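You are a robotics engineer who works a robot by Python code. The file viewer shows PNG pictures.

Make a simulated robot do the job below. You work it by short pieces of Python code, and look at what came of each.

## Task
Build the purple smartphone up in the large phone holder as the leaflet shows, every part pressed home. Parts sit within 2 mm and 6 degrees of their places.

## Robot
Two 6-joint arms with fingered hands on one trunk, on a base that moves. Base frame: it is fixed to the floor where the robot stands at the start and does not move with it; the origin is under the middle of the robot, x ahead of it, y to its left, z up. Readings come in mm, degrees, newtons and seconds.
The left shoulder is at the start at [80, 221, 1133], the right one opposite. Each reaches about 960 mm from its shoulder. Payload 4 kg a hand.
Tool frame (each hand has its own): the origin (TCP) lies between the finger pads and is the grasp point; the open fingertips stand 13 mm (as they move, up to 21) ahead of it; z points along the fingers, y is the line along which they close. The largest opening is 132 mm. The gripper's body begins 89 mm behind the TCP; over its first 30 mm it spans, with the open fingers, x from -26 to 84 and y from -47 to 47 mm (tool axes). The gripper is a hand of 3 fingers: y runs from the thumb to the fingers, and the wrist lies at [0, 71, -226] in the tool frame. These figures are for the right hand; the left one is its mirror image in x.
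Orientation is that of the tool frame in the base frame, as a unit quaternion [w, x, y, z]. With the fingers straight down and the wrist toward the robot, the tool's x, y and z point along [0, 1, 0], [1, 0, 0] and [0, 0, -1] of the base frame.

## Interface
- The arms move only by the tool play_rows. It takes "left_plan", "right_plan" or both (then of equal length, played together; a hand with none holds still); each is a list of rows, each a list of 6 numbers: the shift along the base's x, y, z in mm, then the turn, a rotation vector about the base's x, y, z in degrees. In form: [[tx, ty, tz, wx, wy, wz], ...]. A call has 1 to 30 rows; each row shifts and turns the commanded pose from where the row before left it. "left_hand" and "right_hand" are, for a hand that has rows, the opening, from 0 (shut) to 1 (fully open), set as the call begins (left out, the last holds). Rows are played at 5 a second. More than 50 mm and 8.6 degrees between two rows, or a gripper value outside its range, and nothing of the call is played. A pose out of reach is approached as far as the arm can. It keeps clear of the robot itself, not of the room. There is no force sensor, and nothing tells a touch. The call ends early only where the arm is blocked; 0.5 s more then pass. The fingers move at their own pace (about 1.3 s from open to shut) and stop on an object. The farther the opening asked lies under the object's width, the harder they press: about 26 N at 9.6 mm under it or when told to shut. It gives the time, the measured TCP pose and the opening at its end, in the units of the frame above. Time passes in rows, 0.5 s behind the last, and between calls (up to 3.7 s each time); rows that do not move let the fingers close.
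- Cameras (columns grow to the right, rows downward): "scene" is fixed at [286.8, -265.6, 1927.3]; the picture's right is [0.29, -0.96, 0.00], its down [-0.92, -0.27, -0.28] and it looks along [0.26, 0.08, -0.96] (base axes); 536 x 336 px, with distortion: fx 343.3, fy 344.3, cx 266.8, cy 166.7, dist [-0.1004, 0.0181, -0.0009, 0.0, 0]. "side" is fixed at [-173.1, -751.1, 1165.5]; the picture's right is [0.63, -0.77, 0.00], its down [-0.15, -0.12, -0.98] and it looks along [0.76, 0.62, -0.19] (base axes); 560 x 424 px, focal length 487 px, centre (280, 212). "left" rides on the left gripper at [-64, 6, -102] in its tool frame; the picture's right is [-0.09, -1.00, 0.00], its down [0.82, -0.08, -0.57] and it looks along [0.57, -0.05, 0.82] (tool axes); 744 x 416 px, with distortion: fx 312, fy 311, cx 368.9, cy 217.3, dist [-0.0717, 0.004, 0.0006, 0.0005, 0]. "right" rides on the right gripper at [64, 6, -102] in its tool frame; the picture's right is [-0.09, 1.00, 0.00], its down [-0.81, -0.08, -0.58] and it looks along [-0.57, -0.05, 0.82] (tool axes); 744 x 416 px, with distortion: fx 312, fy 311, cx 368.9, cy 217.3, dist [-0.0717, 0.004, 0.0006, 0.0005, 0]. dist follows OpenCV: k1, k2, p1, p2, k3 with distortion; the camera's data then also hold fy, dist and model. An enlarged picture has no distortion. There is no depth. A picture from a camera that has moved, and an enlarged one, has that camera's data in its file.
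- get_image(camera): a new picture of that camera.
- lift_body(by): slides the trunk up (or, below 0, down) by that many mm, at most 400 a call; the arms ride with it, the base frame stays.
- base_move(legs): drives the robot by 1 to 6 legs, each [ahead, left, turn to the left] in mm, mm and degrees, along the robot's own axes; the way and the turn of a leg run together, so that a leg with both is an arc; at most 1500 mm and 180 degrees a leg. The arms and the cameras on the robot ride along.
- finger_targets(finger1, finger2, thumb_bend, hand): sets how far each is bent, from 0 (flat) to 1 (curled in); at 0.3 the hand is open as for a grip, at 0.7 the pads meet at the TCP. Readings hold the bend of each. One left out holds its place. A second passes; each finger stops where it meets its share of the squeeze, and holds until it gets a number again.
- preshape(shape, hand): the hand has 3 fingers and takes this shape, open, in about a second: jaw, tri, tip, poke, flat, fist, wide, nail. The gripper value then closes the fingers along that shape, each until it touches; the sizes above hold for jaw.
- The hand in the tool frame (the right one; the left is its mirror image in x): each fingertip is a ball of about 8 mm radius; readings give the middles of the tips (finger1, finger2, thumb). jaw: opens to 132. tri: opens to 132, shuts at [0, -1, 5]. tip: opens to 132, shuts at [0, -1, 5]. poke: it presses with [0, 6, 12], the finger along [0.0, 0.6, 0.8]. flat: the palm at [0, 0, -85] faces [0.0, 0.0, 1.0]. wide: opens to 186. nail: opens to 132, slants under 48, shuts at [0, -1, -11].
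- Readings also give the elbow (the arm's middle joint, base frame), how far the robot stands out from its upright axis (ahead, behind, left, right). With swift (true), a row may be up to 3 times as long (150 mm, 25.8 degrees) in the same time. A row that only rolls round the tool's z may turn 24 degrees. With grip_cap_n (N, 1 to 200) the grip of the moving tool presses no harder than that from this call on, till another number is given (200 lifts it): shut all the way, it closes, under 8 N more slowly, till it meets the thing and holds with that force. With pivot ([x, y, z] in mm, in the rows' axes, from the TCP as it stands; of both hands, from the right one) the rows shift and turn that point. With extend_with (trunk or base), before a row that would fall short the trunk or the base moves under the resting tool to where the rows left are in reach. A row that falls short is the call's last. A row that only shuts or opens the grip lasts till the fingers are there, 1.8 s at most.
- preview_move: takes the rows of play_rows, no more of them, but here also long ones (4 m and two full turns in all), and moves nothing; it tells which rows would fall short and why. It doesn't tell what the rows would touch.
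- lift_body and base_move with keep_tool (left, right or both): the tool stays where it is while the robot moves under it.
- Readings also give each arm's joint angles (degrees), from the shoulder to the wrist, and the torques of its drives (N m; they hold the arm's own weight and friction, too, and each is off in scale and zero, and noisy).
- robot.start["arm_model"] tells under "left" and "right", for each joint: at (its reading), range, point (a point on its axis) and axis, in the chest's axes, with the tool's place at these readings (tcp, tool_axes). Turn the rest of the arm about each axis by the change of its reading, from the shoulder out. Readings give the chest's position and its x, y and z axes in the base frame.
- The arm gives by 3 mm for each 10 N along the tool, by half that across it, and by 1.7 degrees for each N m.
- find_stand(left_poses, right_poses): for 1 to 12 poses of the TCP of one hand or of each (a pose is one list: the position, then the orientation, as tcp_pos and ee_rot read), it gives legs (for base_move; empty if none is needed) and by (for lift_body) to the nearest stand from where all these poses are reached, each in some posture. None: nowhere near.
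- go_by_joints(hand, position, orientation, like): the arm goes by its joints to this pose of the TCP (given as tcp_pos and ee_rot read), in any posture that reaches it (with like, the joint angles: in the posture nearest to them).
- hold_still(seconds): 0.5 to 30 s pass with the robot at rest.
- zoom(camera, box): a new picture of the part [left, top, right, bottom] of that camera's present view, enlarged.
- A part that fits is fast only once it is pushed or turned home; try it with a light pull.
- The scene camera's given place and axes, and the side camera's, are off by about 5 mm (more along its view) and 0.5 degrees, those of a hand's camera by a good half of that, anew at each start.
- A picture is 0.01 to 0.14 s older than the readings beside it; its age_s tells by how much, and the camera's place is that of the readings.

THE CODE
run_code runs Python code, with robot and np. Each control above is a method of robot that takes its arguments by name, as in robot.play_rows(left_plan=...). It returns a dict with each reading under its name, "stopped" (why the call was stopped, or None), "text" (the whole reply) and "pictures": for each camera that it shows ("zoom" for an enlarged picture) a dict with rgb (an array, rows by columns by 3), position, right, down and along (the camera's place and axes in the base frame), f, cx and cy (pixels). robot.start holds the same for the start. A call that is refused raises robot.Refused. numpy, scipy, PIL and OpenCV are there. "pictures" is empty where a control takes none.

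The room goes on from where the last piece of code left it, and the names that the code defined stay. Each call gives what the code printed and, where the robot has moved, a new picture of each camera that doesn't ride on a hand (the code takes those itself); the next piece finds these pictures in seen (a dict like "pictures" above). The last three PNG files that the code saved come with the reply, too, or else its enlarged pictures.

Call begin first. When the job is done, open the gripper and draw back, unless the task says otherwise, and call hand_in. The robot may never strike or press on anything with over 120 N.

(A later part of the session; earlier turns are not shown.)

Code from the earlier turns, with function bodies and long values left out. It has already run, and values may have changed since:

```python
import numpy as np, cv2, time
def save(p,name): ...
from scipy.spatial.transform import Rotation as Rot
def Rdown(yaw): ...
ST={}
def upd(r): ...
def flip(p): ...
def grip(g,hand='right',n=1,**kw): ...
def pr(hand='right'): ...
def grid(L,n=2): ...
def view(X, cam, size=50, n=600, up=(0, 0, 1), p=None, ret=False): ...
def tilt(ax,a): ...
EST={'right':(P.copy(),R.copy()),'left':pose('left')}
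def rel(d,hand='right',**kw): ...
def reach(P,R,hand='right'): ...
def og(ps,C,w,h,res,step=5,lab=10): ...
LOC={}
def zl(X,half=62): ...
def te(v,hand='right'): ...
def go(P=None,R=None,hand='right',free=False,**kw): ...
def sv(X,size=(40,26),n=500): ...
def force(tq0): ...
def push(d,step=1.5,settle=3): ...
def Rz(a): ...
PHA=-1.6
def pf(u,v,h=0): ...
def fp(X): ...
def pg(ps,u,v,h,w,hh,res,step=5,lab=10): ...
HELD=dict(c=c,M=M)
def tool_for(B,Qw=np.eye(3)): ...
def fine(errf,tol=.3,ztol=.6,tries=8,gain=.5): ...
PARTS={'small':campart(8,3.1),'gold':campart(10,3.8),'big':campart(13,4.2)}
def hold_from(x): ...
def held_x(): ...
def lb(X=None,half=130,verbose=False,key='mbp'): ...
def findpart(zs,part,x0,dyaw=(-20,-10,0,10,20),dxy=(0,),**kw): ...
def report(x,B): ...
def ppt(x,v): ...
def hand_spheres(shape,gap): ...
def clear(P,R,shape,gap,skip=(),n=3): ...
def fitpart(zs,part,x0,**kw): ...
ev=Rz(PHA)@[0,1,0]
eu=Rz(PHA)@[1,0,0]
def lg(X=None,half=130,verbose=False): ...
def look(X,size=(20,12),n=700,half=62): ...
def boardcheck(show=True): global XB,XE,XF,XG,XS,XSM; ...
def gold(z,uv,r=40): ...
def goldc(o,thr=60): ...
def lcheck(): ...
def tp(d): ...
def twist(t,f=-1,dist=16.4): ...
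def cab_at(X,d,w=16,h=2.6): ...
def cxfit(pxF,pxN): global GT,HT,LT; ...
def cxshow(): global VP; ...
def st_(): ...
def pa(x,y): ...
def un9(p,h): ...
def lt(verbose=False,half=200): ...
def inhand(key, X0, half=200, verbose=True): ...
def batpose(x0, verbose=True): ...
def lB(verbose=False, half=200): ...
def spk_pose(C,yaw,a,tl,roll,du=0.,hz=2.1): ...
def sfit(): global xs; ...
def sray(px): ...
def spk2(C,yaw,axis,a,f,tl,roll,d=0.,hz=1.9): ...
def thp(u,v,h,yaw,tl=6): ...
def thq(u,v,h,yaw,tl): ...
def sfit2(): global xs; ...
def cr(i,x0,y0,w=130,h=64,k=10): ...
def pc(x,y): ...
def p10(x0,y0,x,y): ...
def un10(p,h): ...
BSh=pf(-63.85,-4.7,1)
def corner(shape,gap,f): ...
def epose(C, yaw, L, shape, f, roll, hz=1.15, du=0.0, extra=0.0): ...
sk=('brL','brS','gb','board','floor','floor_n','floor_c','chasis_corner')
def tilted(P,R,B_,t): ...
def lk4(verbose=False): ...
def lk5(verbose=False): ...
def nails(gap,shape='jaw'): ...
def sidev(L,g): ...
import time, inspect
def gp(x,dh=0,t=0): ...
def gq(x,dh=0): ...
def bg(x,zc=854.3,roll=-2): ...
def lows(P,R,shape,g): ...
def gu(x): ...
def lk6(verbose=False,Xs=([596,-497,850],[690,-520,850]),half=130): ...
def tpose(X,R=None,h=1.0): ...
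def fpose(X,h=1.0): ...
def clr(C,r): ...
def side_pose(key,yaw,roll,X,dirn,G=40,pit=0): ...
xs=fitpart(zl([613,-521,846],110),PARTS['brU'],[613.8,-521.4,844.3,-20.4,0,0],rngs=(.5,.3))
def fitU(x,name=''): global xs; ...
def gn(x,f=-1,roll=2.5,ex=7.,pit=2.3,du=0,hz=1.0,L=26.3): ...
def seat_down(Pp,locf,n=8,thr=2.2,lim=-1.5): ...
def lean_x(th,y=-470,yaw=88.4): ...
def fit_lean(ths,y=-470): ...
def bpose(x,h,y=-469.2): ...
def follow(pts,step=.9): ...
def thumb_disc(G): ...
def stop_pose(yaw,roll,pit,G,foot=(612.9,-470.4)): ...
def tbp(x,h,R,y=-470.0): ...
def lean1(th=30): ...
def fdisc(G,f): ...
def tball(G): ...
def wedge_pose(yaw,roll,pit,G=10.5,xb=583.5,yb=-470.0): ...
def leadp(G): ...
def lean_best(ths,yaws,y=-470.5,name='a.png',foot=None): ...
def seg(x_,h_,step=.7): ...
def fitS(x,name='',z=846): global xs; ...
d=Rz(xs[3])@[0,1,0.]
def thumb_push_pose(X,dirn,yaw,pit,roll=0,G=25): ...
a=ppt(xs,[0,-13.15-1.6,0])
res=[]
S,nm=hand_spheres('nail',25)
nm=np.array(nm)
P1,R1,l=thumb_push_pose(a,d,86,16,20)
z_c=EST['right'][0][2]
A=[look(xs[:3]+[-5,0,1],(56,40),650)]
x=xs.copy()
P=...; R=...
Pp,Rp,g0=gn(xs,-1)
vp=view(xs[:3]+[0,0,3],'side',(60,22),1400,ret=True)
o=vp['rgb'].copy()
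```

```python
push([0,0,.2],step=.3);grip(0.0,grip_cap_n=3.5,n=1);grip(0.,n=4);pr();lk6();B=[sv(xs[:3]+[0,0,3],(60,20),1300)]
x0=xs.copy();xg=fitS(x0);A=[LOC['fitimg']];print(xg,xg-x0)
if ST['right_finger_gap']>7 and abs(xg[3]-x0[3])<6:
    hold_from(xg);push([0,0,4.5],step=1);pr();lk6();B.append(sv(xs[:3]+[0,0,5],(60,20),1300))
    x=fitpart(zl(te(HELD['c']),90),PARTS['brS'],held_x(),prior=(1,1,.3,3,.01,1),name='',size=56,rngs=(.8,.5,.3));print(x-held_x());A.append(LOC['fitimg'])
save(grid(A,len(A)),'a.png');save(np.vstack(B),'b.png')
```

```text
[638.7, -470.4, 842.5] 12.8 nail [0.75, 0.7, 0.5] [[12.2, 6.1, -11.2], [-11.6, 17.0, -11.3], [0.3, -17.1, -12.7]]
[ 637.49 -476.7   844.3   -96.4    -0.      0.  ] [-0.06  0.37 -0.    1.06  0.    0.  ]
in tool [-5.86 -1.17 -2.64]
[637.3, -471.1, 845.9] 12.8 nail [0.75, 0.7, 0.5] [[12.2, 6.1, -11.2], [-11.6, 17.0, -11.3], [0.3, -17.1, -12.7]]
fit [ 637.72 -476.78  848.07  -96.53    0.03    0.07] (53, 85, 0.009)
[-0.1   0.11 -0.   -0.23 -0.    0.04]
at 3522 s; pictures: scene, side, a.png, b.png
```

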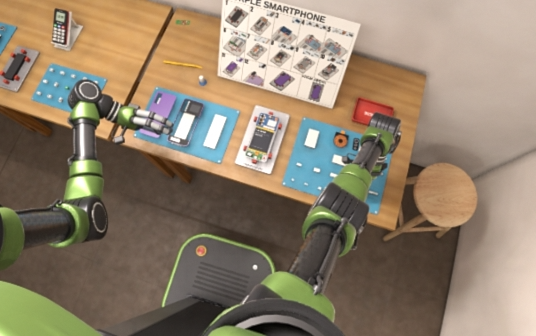

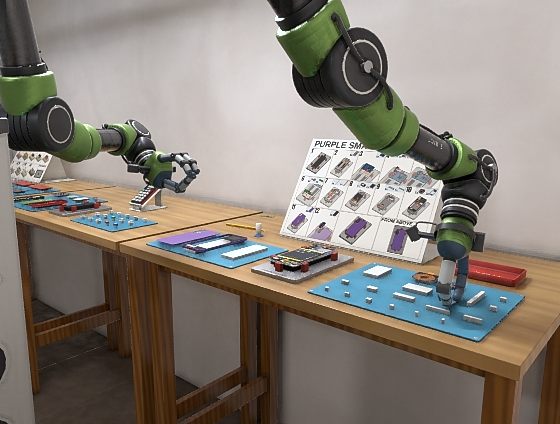

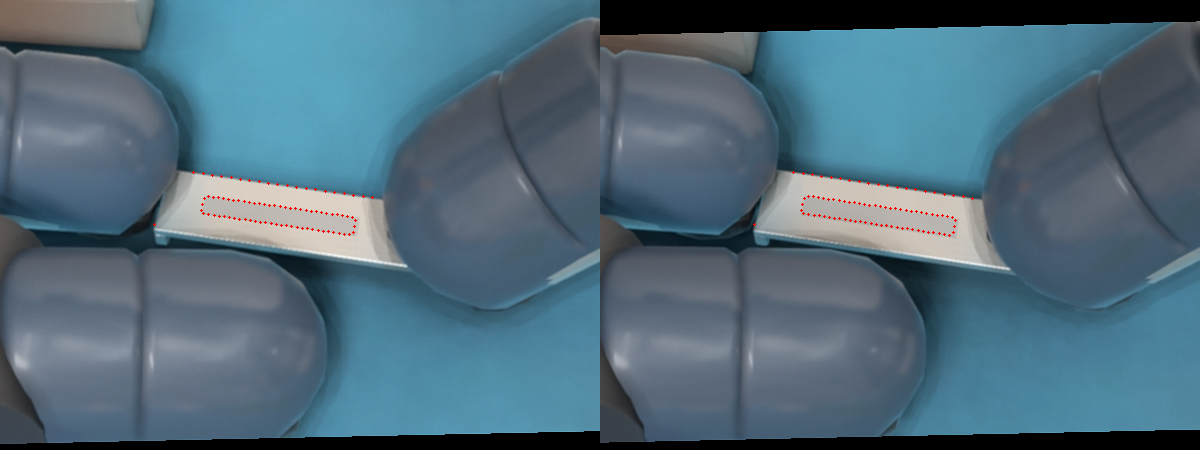

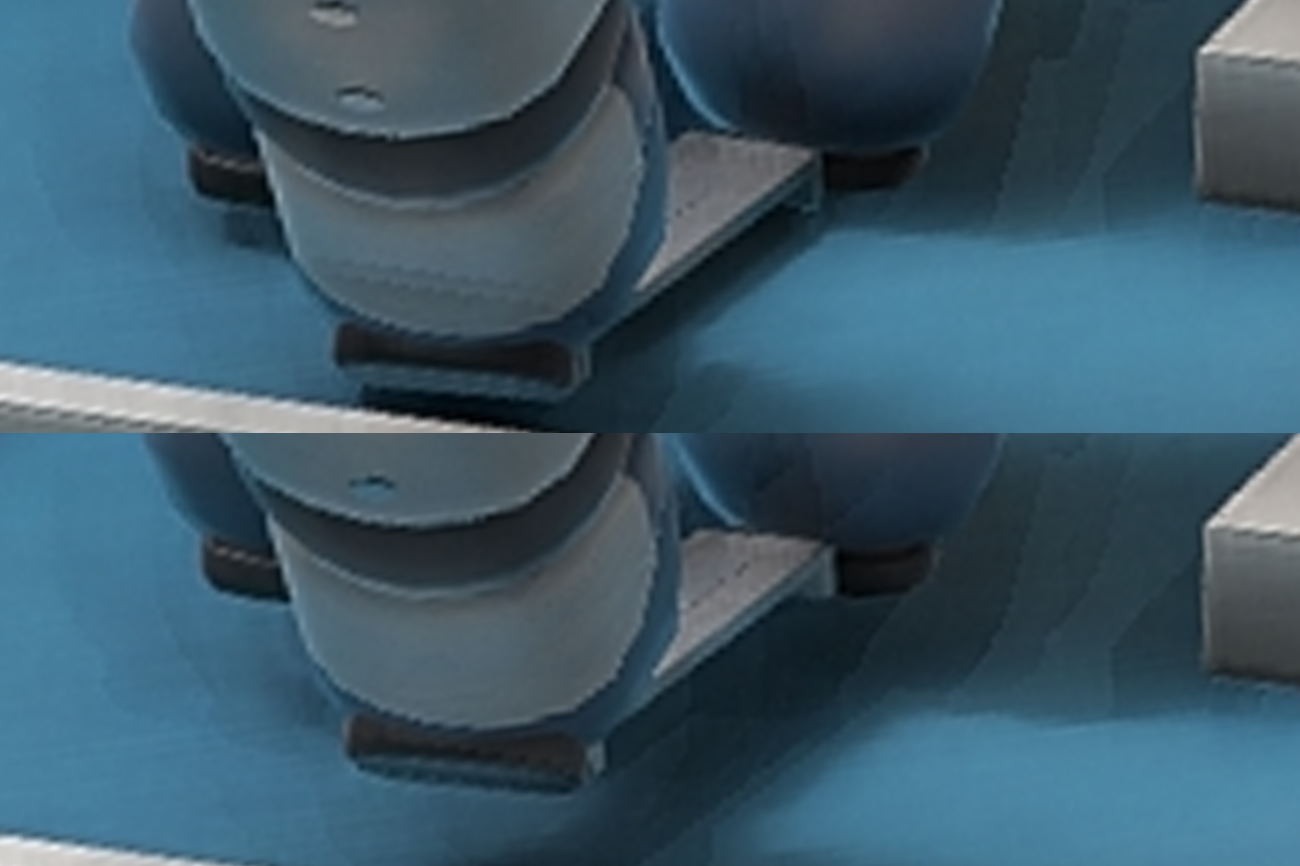

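```python
hold_from(x);rel([0,0,14],step=4,settle=0)
P,R=tool_for([640,-470,866],Rz(-45));go(P,R,step=6,astep=6);P,R=tool_for([635,-440,905],Rz(-10));go(P,R,step=8,astep=6);pr()
Qw=Rz(PHA)@tilt('x',3)@tilt('y',0);Bt=BSh+[0,0,2.5];Pt,Rt_=tool_for(Bt,Qw);print(reach(Pt,Rt_)[0],clear(Pt+[0,0,.75],Rt_,'nail',17.5,skip=sk,n=4),clear(Pt+[0,0,.75],Rt_,'nail',22,skip=sk,n=3))
go(Pt+[0,0,30],Rt_,step=16);go(Pt+[0,0,12],Rt_,step=5);pr()
for f in (lB,lB):
    try: f(verbose=True);print(fp(held_x()[:3]),held_x()[3:])
    except Exception as e: print(e)
x=fitpart(zl(te(HELD['c']),90),PARTS['brS'],held_x(),prior=(1,1,.01,3,.01,.01),name='a.png',size=66,rngs=(.8,.5,.3));report(x,BSh);print(x-held_x())
save(flip(LOC['p']),'c.png');save(sv(BSh+[0,0,8],(70,30),1200),'b.png')
```

```text
in tool [-5.74 -1.25 -2.63]
[628.3, -439.6, 903.5] 12.8 nail [0.75, 0.7, 0.5] [[12.2, 6.1, -11.2], [-11.6, 17.0, -11.3], [0.3, -17.1, -12.7]]
19.525518331905857 [(-0.2, 'bat', 'f2n'), (-0.1, 'mot_c', 'thn'), (-0.0, 'mot', 'thn'), (0.2, 'spk', 'f2n')] [(-0.2, 'mot', 'thn'), (0.2, 'spk', 'f2n'), (0.5, 'bat', 'f2n')]
[602.6, -138.6, 879.6] 12.8 nail [0.75, 0.7, 0.5] [[12.2, 6.1, -11.2], [-11.6, 17.0, -11.3], [0.3, -17.1, -12.7]]
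loc n 38 [-0.61  0.51  0.3   0.01 -0.02  0.01] res 0.019
[-64.45  -4.17  15.83] [-1.56 -0.13  3.01]
loc n 38 [-0.08 -0.01 -0.08  0.01 -0.03  0.01] res 0.015
[-64.48  -4.15  15.78] [-1.56 -0.14  3.01]
fit [ 608.17 -137.85  881.98   -1.52   -0.14    3.01] (29, 87, 0.02)
off u,v [-0.69  0.55] yaw 0.1
[-0.06 -0.01  0.    0.04 -0.    0.  ]
at 3535 s; pictures: scene, side, a.png, c.png, b.png
```

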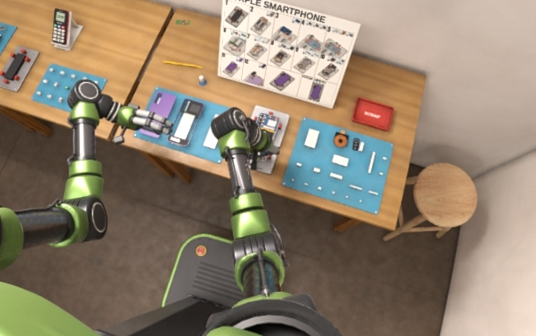

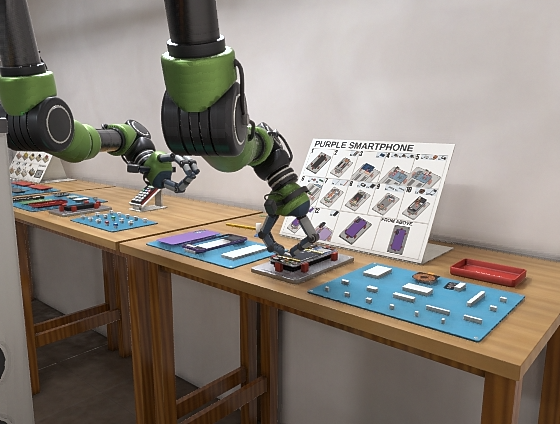

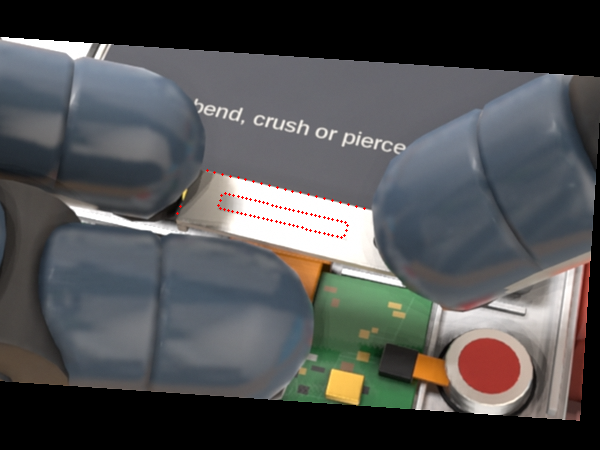

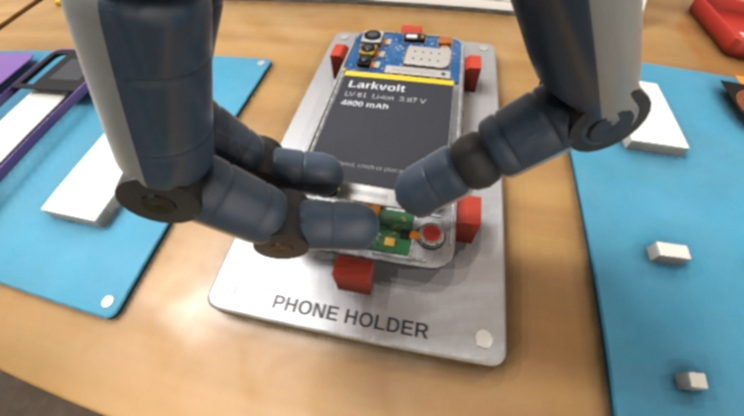

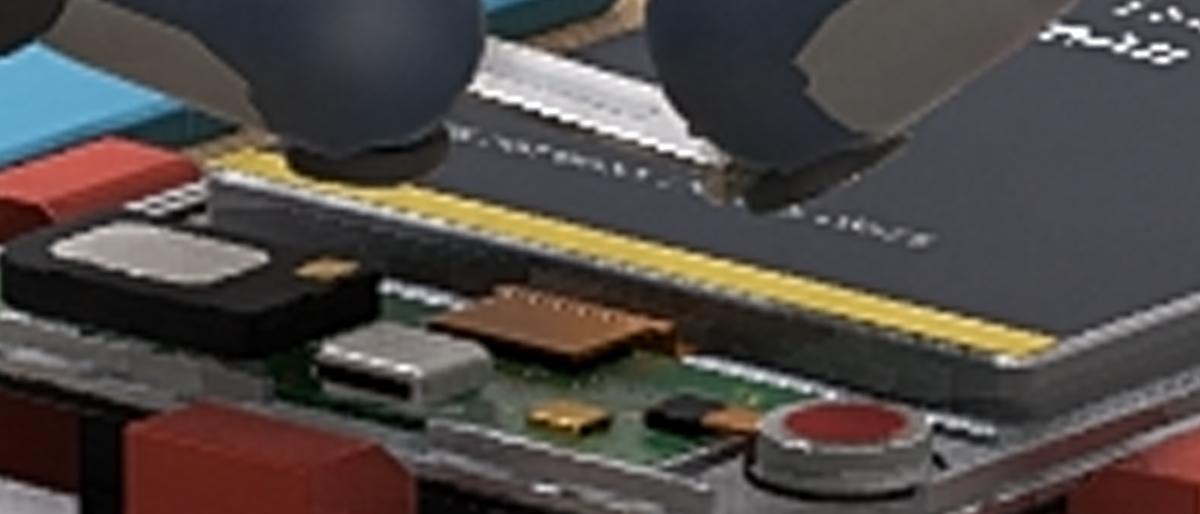

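```python
hold_from(x);Bt=BSh+eu*-.15+ev*-.25+[0,0,2.6];Pt,Rt_=tool_for(Bt,Qw)
lB();go(Pt+[0,0,4],Rt_,step=3,astep=1);lB();go(Pt+[0,0,1.6],Rt_,step=2);tq=ST['right_joint torques']
ok=fine(lambda:(lB() and Bt-te(HELD['c'])),tol=.35,ztol=.35,gain=.65,tries=7);print(force(tq))
x=fitpart(zl(te(HELD['c']),90),PARTS['brS'],held_x(),prior=(1,1,.01,3,.01,.01),name='',size=66,rngs=(.8,.5,.3));report(x,BSh);A=[LOC['fitimg']];B=[sv(BSh+[0,0,3],(70,24),1200)]
if np.abs((fp(x[:3])-fp(Bt))[:2]).max()<.6 and abs(x[3]-PHA)<2:
    grip(22/132,n=3);pr();B.append(sv(BSh+[0,0,3],(70,24),1200));push([0,0,8],step=2,settle=0);rel([0,0,14],step=6)
    upd(robot.preshape(shape='jaw',hand='right'));go(pf(-55,-2,28),Rdown(95),step=8,right_hand=.55);lB()
    x=findpart(zl(BSh,90),PARTS['brS'],np.r_[BSh,PHA],dyaw=(-4,0,4),dxy=(-1.5,0,1.5),name='',size=66);report(x,BSh);A.append(LOC['fitimg']);B.append(sv(BSh+[0,0,3],(70,24),1200))
save(grid(A,len(A)),'a.png');save(np.vstack(B),'b.png')
```

```text
in tool [-5.68 -1.24 -2.63]
  e [ 0.04  0.61 -1.56];  e [ 0.23  0.14 -1.  ];  e [-0.15 -0.13 -0.46];  e [-0.18 -0.18 -0.6 ];  e [-0.18 -0.23 -0.51];  e [-0.22 -0.11 -0.58];  e [-0.22 -0.11 -0.58];
3.870664954283612
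fit [ 608.83 -138.95  870.38   -3.93    0.33    2.81] (50, 83, 0.059)
off u,v [ 0.   -0.54] yaw -2.3
at 3543 s; pictures: scene, side, a.png, b.png
```

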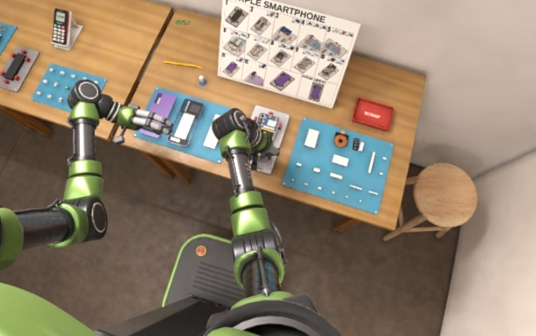

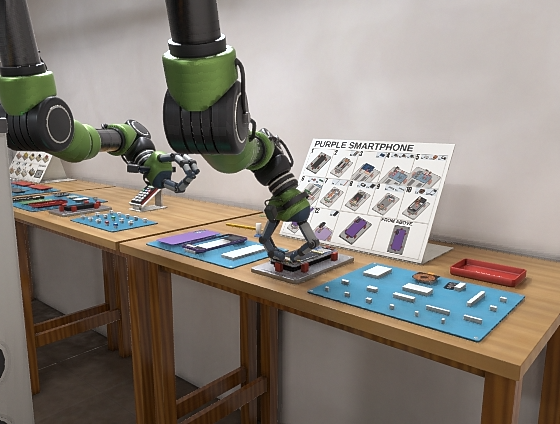

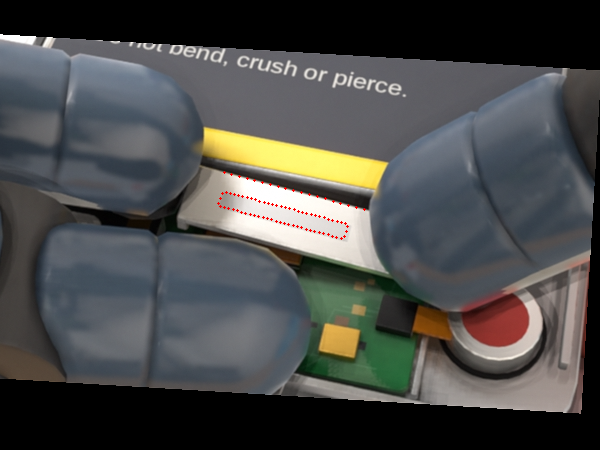

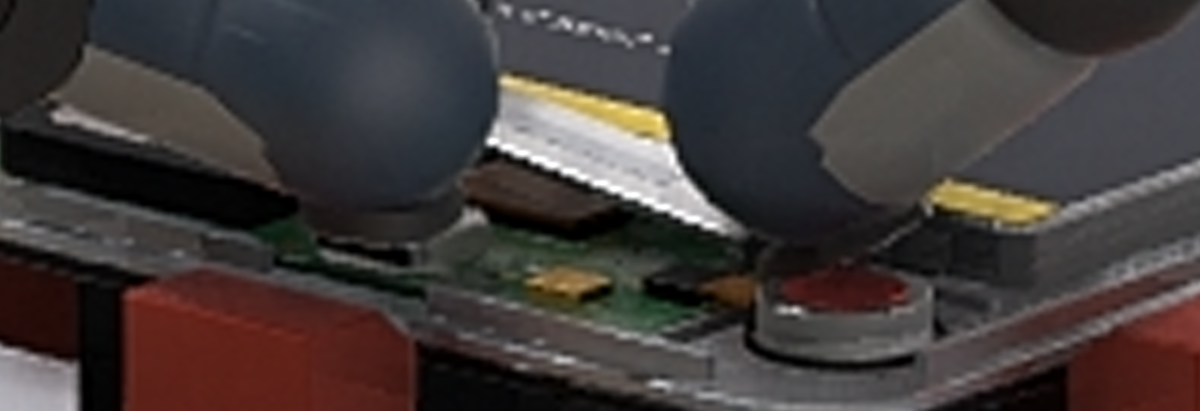

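```python
for k in range(3):
    push([0,0,.6],step=.6);lB();print((te(HELD['c'])-Bt).round(2),round(force(tq),1))
    if te(HELD['c'])[2]-Bt[2]>.75: break
zz=zl(te(HELD['c']),80)
for dz in (0,-.6):
    x0=held_x();x0[2]+=dz;x=fitpart(zz,PARTS['brS'],x0,prior=(1,1,.01,3,.01,.01),name='a.png',size=50,rngs=(.8,.5,.3));report(x,BSh)
save(pg(zz,-64,-4,46,26,6.2) if False else og([zz],BSh+[0,0,5.0],46,24,.04,1,5),'c.png');print(BSh,held_x())
save(sv(BSh+[0,0,3],(56,20),1300),'b.png')
```

```text
[0.18 0.29 0.35] 4.3
[ 0.3  -0.09  0.65] 2.9
[ 0.29 -0.11  0.64] 3.5
fit [ 609.08 -138.94  870.44   -3.16    0.29    2.85] (32, 87, 0.016)
off u,v [ 0.25 -0.51] yaw -1.6
fit [ 609.5  -138.78  869.84   -3.18    0.29    2.85] (32, 88, 0.005)
off u,v [ 0.67 -0.35] yaw -1.6
[ 608.84 -138.42  867.2 ] [ 608.98 -138.77  870.44   -2.01    0.29    2.85]
at 3545 s; pictures: scene, side, a.png, c.png, b.png
```

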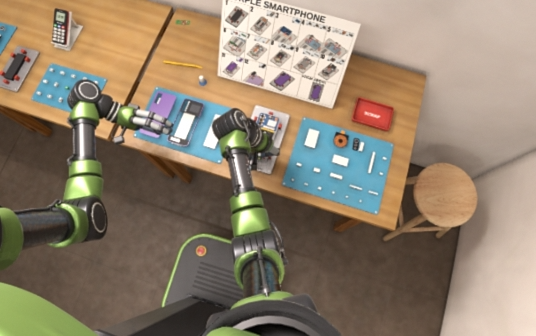

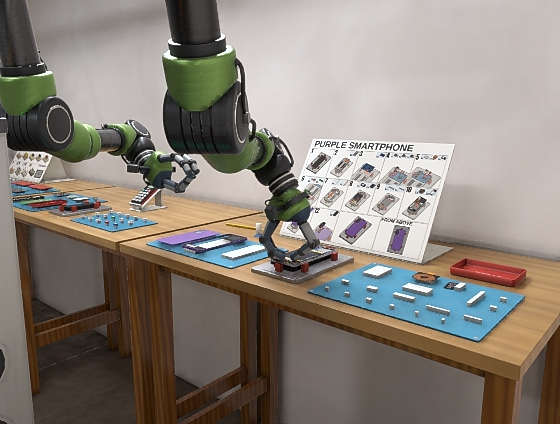

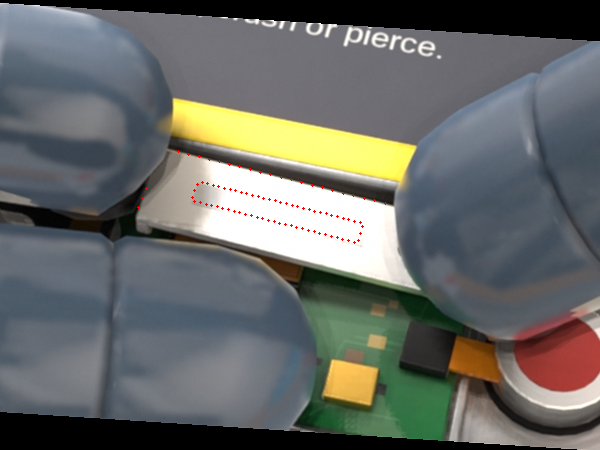

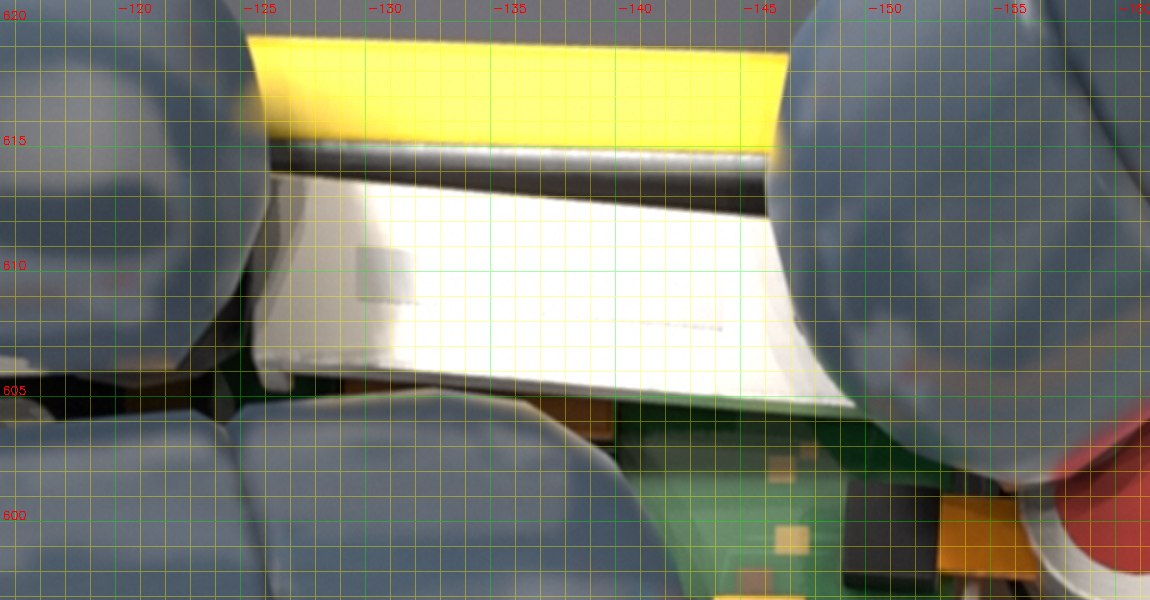

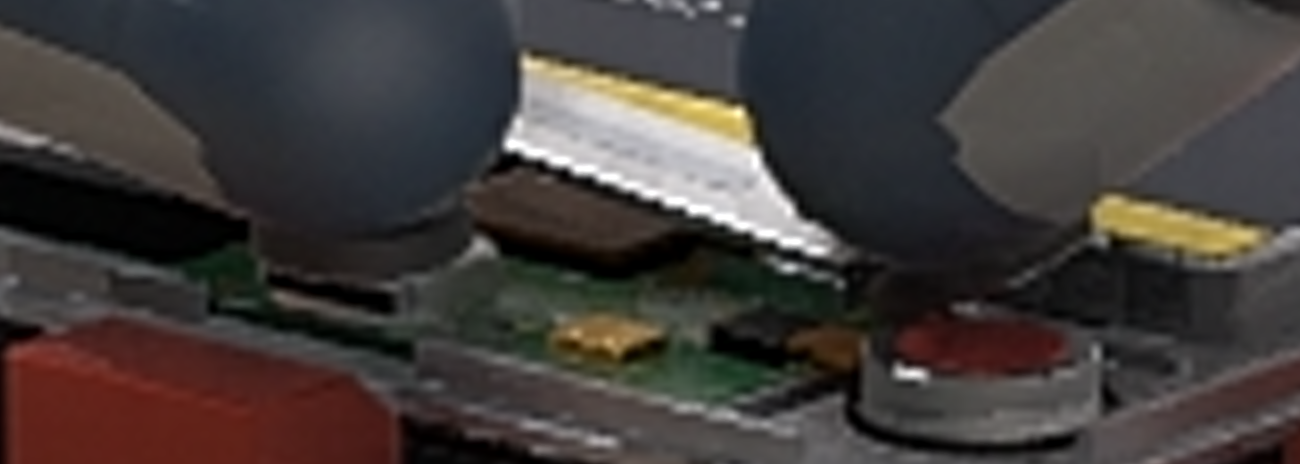

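```python
x0=held_x();x0[2]-=.3;x=fitpart(zz,PARTS['brS'],x0,prior=(1,1,.01,3,.01,.01),rngs=(.8,.5,.3));hold_from(x)
push([0,0,.8],step=.5);lB();print((te(HELD['c'])-Bt).round(2))
B2=BSh+eu*-.2+ev*-.3+[0,0,3.3];Pt,Rt_=tool_for(B2,Qw);go(Pt,Rt_,step=.6,astep=.8)
for k in range(4):
    lB();e=B2-te(HELD['c']);print(e.round(2),held_x()[3].round(1))
    if np.abs(e[:2]).max()<.35 and abs(e[2])<.4: break
    push(list(e*[.65,.65,.5]),step=.6)
x=fitpart(zl(te(HELD['c']),80),PARTS['brS'],held_x(),prior=(1,1,.01,3,.01,.01),name='',size=66,rngs=(.8,.5,.3));report(x,BSh);A=[LOC['fitimg']];B=[sv(BSh+[0,0,3],(70,24),1200)]
if np.abs((fp(x[:3])-fp(B2))[:2]).max()<.6 and abs(x[3]-PHA)<1.5:
    grip(22/132,n=3);pr();B.append(sv(BSh+[0,0,3],(70,24),1200));push([0,0,8],step=2,settle=0);rel([0,0,14],step=6)
    upd(robot.preshape(shape='jaw',hand='right'));go(pf(-55,-2,28),Rdown(95),step=8,right_hand=.55);lB()
    x=findpart(zl(BSh,90),PARTS['brS'],np.r_[BSh,PHA],dyaw=(-4,0,4),dxy=(-1.5,0,1.5),name='',size=66);report(x,BSh);A.append(LOC['fitimg']);B.append(sv(BSh+[0,0,3],(70,24),1200))
save(grid(A,len(A)),'a.png');save(np.vstack(B),'b.png')
```

```text
fit [ 609.29 -138.86  870.14   -3.16    0.29    2.85] (31, 87, 0.006)
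in tool [-5.97 -1.41 -2.34]
[0.6  0.1  0.97]
[0.73 0.08 0.28] -1.3
[-0.47  0.35  0.49] -1.3
[0.65 0.28 0.11] -1.3
[0.51 0.26 0.05] -1.3
fit [ 609.12 -139.19  870.47    0.46    0.14    3.3 ] (23, 86, 0.004)
off u,v [ 0.3  -0.77] yaw 2.1
at 3551 s; pictures: scene, side, a.png, b.png
```

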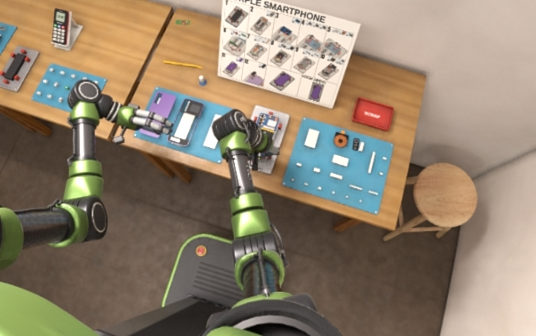

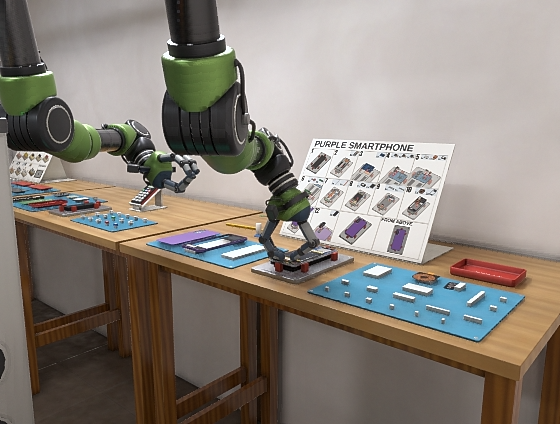

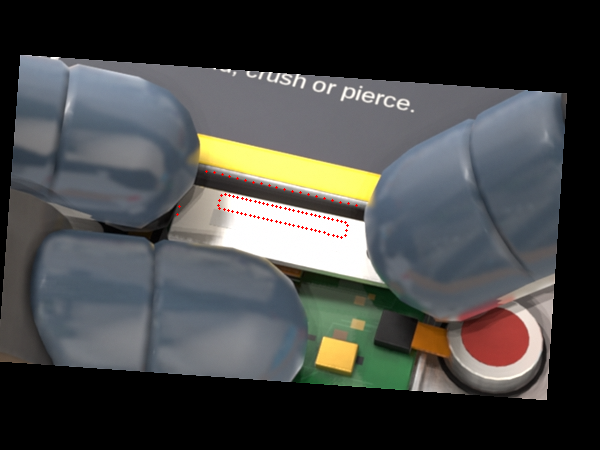

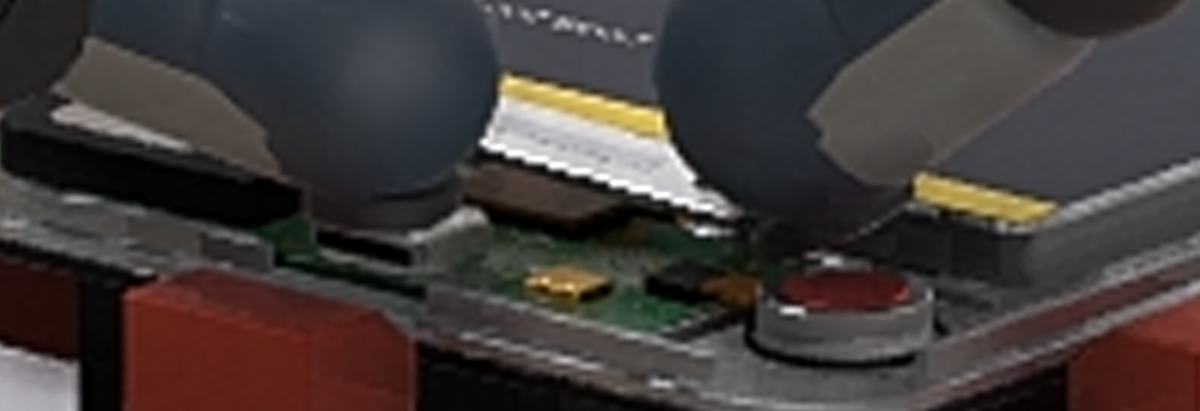

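```python
def planeview(zz,x,h,W,H,res=.04,marks=None):
    Q=Rz(x[3])@Rot.from_rotvec([x[5],x[4],0],degrees=True).as_matrix();vv,uu=np.meshgrid(np.arange(W/2,-W/2,-res),np.arange(H/2,-H/2,-res))
    X=x[:3]+np.stack([uu,vv,np.full_like(uu,h)],-1)@Q.T-np.array(zz['position']);dp=X@np.array(zz['along'])
    mx=(zz['f']*(X@np.array(zz['right']))/dp+zz['cx']).astype(np.float32);my=(zz['f']*(X@np.array(zz['down']))/dp+zz['cy']).astype(np.float32)
    o=cv2.remap(zz['rgb'],mx,my,cv2.INTER_CUBIC)
    for (u0,v0,lu,lv_) in marks or []: cv2.rectangle(o,(int((W/2-v0-lv_/2)/res),int((H/2-u0-lu/2)/res)),(int((W/2-v0+lv_/2)/res),int((H/2-u0+lu/2)/res)),(255,0,0),1)
    return o
lB();x=held_x();print(fp(x[:3]),x[3:]);zz=zl(te(HELD['c']),80)
save(planeview(zz,x,2.1,40,18,.03,[(0,0,6.95,26.3),(0,2.05,2,14.3)]),'a.png')
```

```text
[-63.66  -4.56   4.65] [-1.3   0.13  3.28]
at 3551 s; pictures: a.png
```

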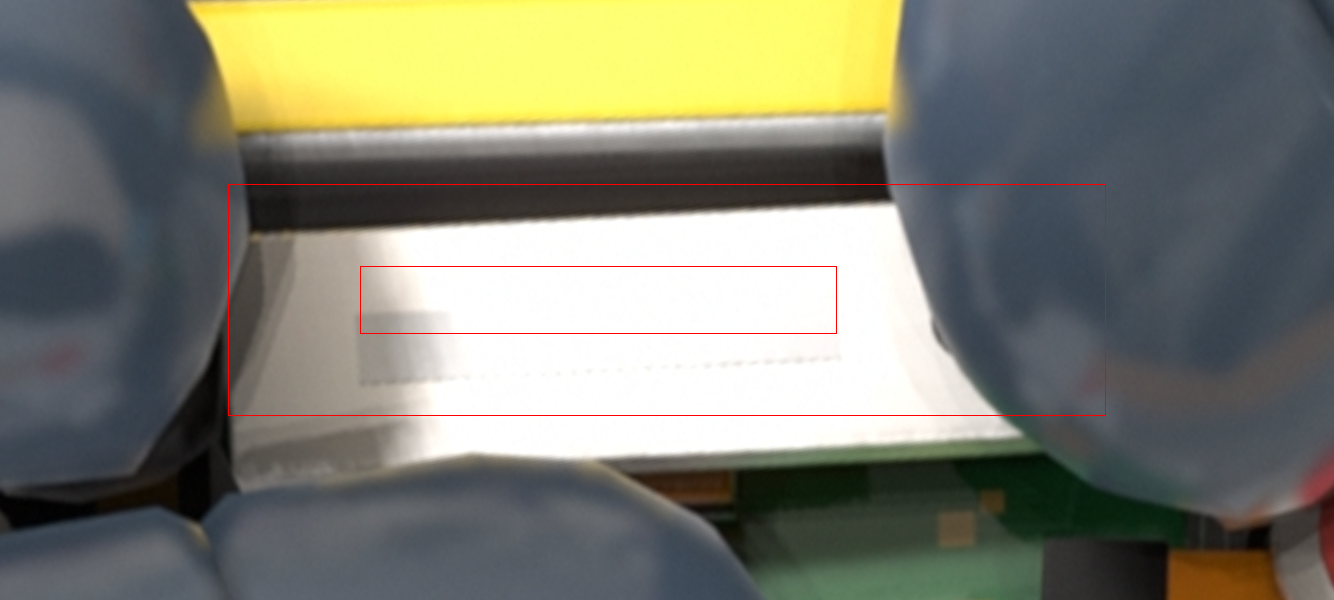

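```python
x[:3]+=Rz(x[3])@[-.95,0,0];x[3]+=2.9;hold_from(x)
B2=BSh+eu*-.15+ev*-.25+[0,0,3.3];Pt,Rt_=tool_for(B2,Rz(PHA+.4)@tilt('x',3));go(Pt,Rt_,step=.7,astep=1.4)
for k in range(3):
    lB();e=B2-te(HELD['c']);print(e.round(2),held_x()[3].round(1))
    if np.abs(e[:2]).max()<.4 and abs(e[2])<.5: break
    push(list(e*[.6,.6,.4]),step=.6)
lB();x=held_x();print(fp(x[:3]),x[3:]);zz=zl(te(HELD['c']),80)
save(planeview(zz,x,2.1,40,18,.03,[(0,0,6.95,26.3),(0,2.05,2,14.3)]),'a.png');save(sv(BSh+[0,0,3],(56,20),1300),'b.png')
```

```text
in tool [-5.06 -1.13 -2.31]
[ 1.11 -0.07  0.55] -1.1
[ 1.08 -0.01  0.44] -1.1
[ 1.08 -0.01  0.44] -1.1
[-65.14  -5.13   4.  ] [-1.27 -0.33  2.81]
at 3556 s; pictures: scene, side, a.png, b.png
```

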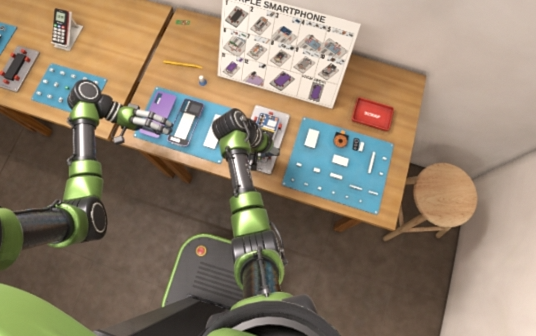

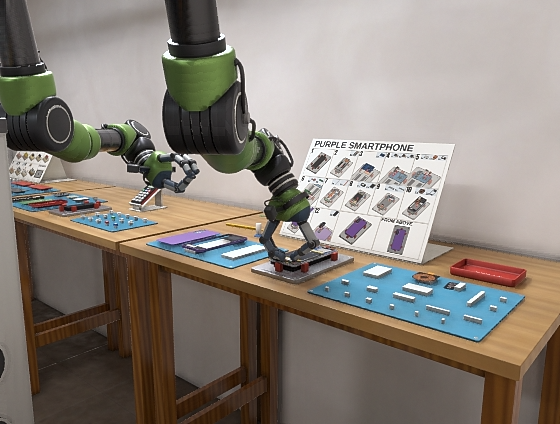

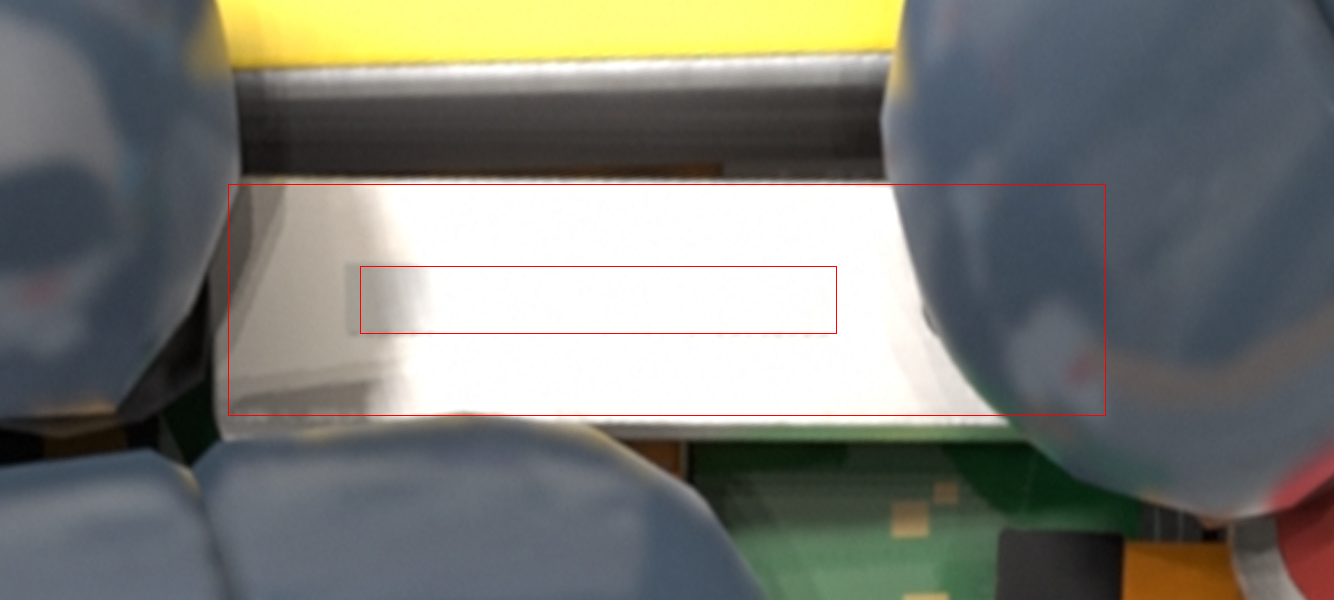

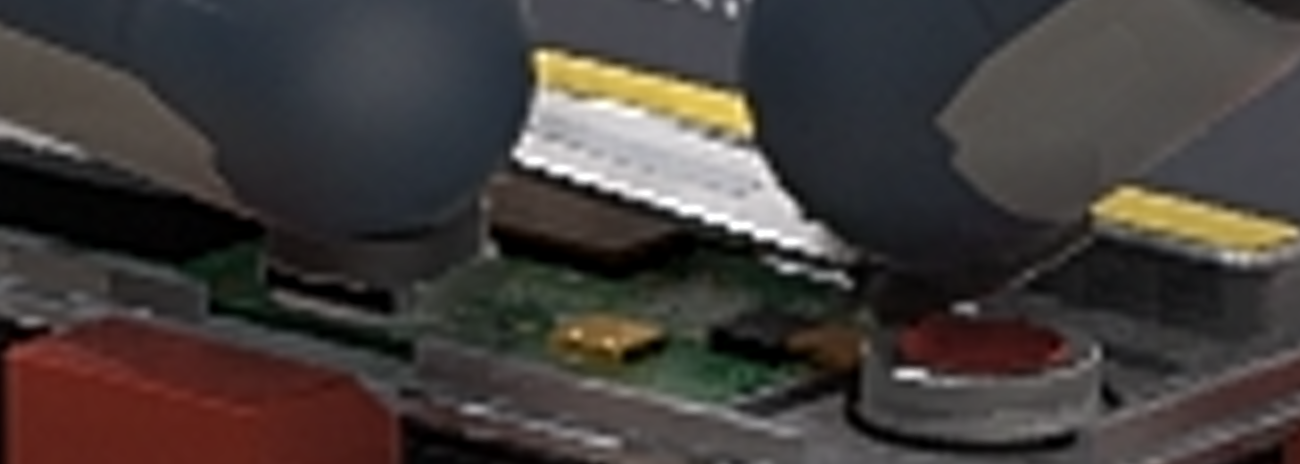

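```python
push([-1.0,0,1.0],step=.5);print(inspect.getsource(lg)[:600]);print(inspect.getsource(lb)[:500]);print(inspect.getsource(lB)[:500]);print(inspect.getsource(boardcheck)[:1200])
for f in (lb,lb,lB,lb):
    try: f(verbose=True);print(f.__name__,fp(held_x()[:3]),held_x()[3:])
    except Exception as e: print(f.__name__,e)
save(flip(LOC['p']),'c.png');save(sv(BSh+[0,0,3],(70,24),1200),'b.png')
```

```text
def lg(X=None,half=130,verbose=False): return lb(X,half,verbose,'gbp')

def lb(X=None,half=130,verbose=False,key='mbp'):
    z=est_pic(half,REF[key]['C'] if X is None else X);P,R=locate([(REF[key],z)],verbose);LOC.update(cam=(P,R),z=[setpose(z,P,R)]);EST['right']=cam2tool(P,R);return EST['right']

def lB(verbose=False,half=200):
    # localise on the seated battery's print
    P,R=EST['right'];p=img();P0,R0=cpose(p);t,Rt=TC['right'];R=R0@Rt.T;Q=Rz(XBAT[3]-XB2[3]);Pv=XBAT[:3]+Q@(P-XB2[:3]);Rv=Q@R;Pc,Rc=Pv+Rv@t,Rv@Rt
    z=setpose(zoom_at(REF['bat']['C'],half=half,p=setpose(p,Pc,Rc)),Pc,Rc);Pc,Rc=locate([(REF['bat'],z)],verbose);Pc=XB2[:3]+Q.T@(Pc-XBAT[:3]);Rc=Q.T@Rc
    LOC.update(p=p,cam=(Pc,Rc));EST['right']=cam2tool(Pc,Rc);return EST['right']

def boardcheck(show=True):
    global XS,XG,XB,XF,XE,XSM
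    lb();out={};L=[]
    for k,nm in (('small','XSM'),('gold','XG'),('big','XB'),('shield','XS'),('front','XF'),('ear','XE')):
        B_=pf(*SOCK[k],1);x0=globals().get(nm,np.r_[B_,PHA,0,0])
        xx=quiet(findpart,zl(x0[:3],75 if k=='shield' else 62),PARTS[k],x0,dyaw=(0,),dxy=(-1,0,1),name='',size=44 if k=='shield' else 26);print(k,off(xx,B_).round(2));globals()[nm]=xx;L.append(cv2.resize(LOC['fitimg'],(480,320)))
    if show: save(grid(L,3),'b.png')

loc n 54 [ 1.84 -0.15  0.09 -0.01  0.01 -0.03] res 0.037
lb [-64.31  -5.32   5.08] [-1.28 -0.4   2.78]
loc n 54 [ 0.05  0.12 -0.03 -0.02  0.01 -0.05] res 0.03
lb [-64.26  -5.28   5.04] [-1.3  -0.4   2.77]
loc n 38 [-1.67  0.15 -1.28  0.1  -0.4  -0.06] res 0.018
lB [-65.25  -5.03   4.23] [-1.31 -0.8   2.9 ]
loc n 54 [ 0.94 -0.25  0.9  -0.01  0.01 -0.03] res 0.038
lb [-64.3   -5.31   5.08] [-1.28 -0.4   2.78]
at 3557 s; pictures: scene, side, c.png, b.png
```

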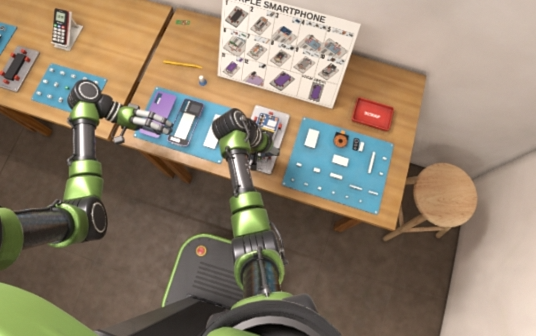

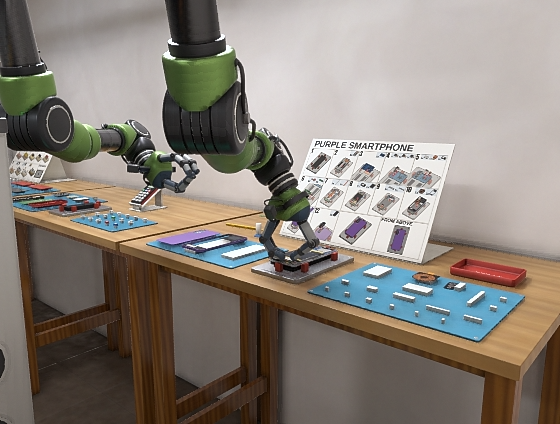

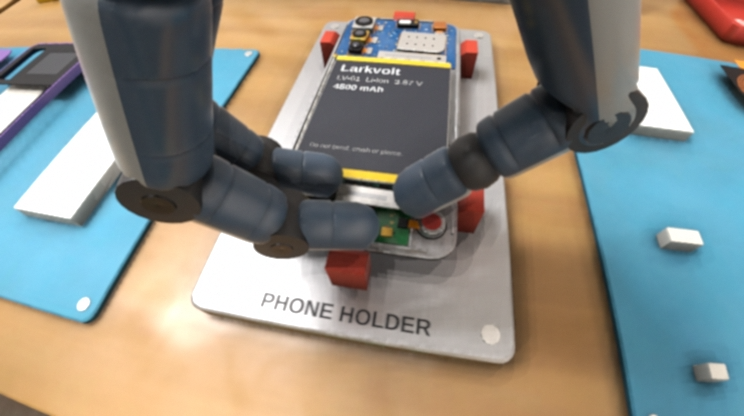

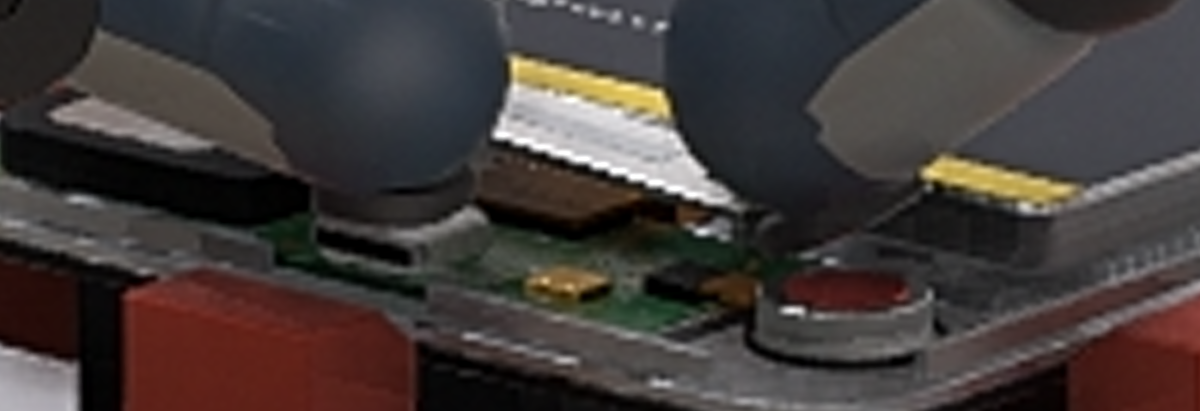

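```python
push([-1.6,0,0],step=.6);lb();print(fp(held_x()[:3]));B=[sv(BSh+[0,0,3],(70,24),1200)]
x=held_x();x[:3]+=Rz(x[3])@[0,.35,0];hold_from(x)
B2=BSh+eu*-.3+ev*-.2+[0,0,4.25];Pt,Rt_=tool_for(B2+[-1.3,0,0],Rz(PHA)@tilt('x',.3));go(Pt,Rt_,step=.6,astep=1.2);lb();print(fp(held_x()[:3]),held_x()[3:]);B.append(sv(BSh+[0,0,3],(70,24),1200))
a_=EST['right'][0].copy();lB(True);print('battery-based minus board-based',EST['right'][0]-a_);lb()
save(np.vstack(B),'b.png');x=held_x();save(planeview(zl(te(HELD['c']),80),x,2.1,40,22,.035,[(0,0,6.95,26.3),(0,2.05,2,14.3)]),'a.png')
```

```text
[-64.81  -5.5    5.93]
in tool [-5.15 -0.79 -2.3 ]
[-65.52  -4.66   4.7 ] [-1.84  0.22  0.54]
loc n 38 [-0.69  0.18 -0.15  0.01  0.01 -0.05] res 0.016
battery-based minus board-based [-0.7   0.14 -0.16]
at 3560 s; pictures: scene, side, b.png, a.png
```

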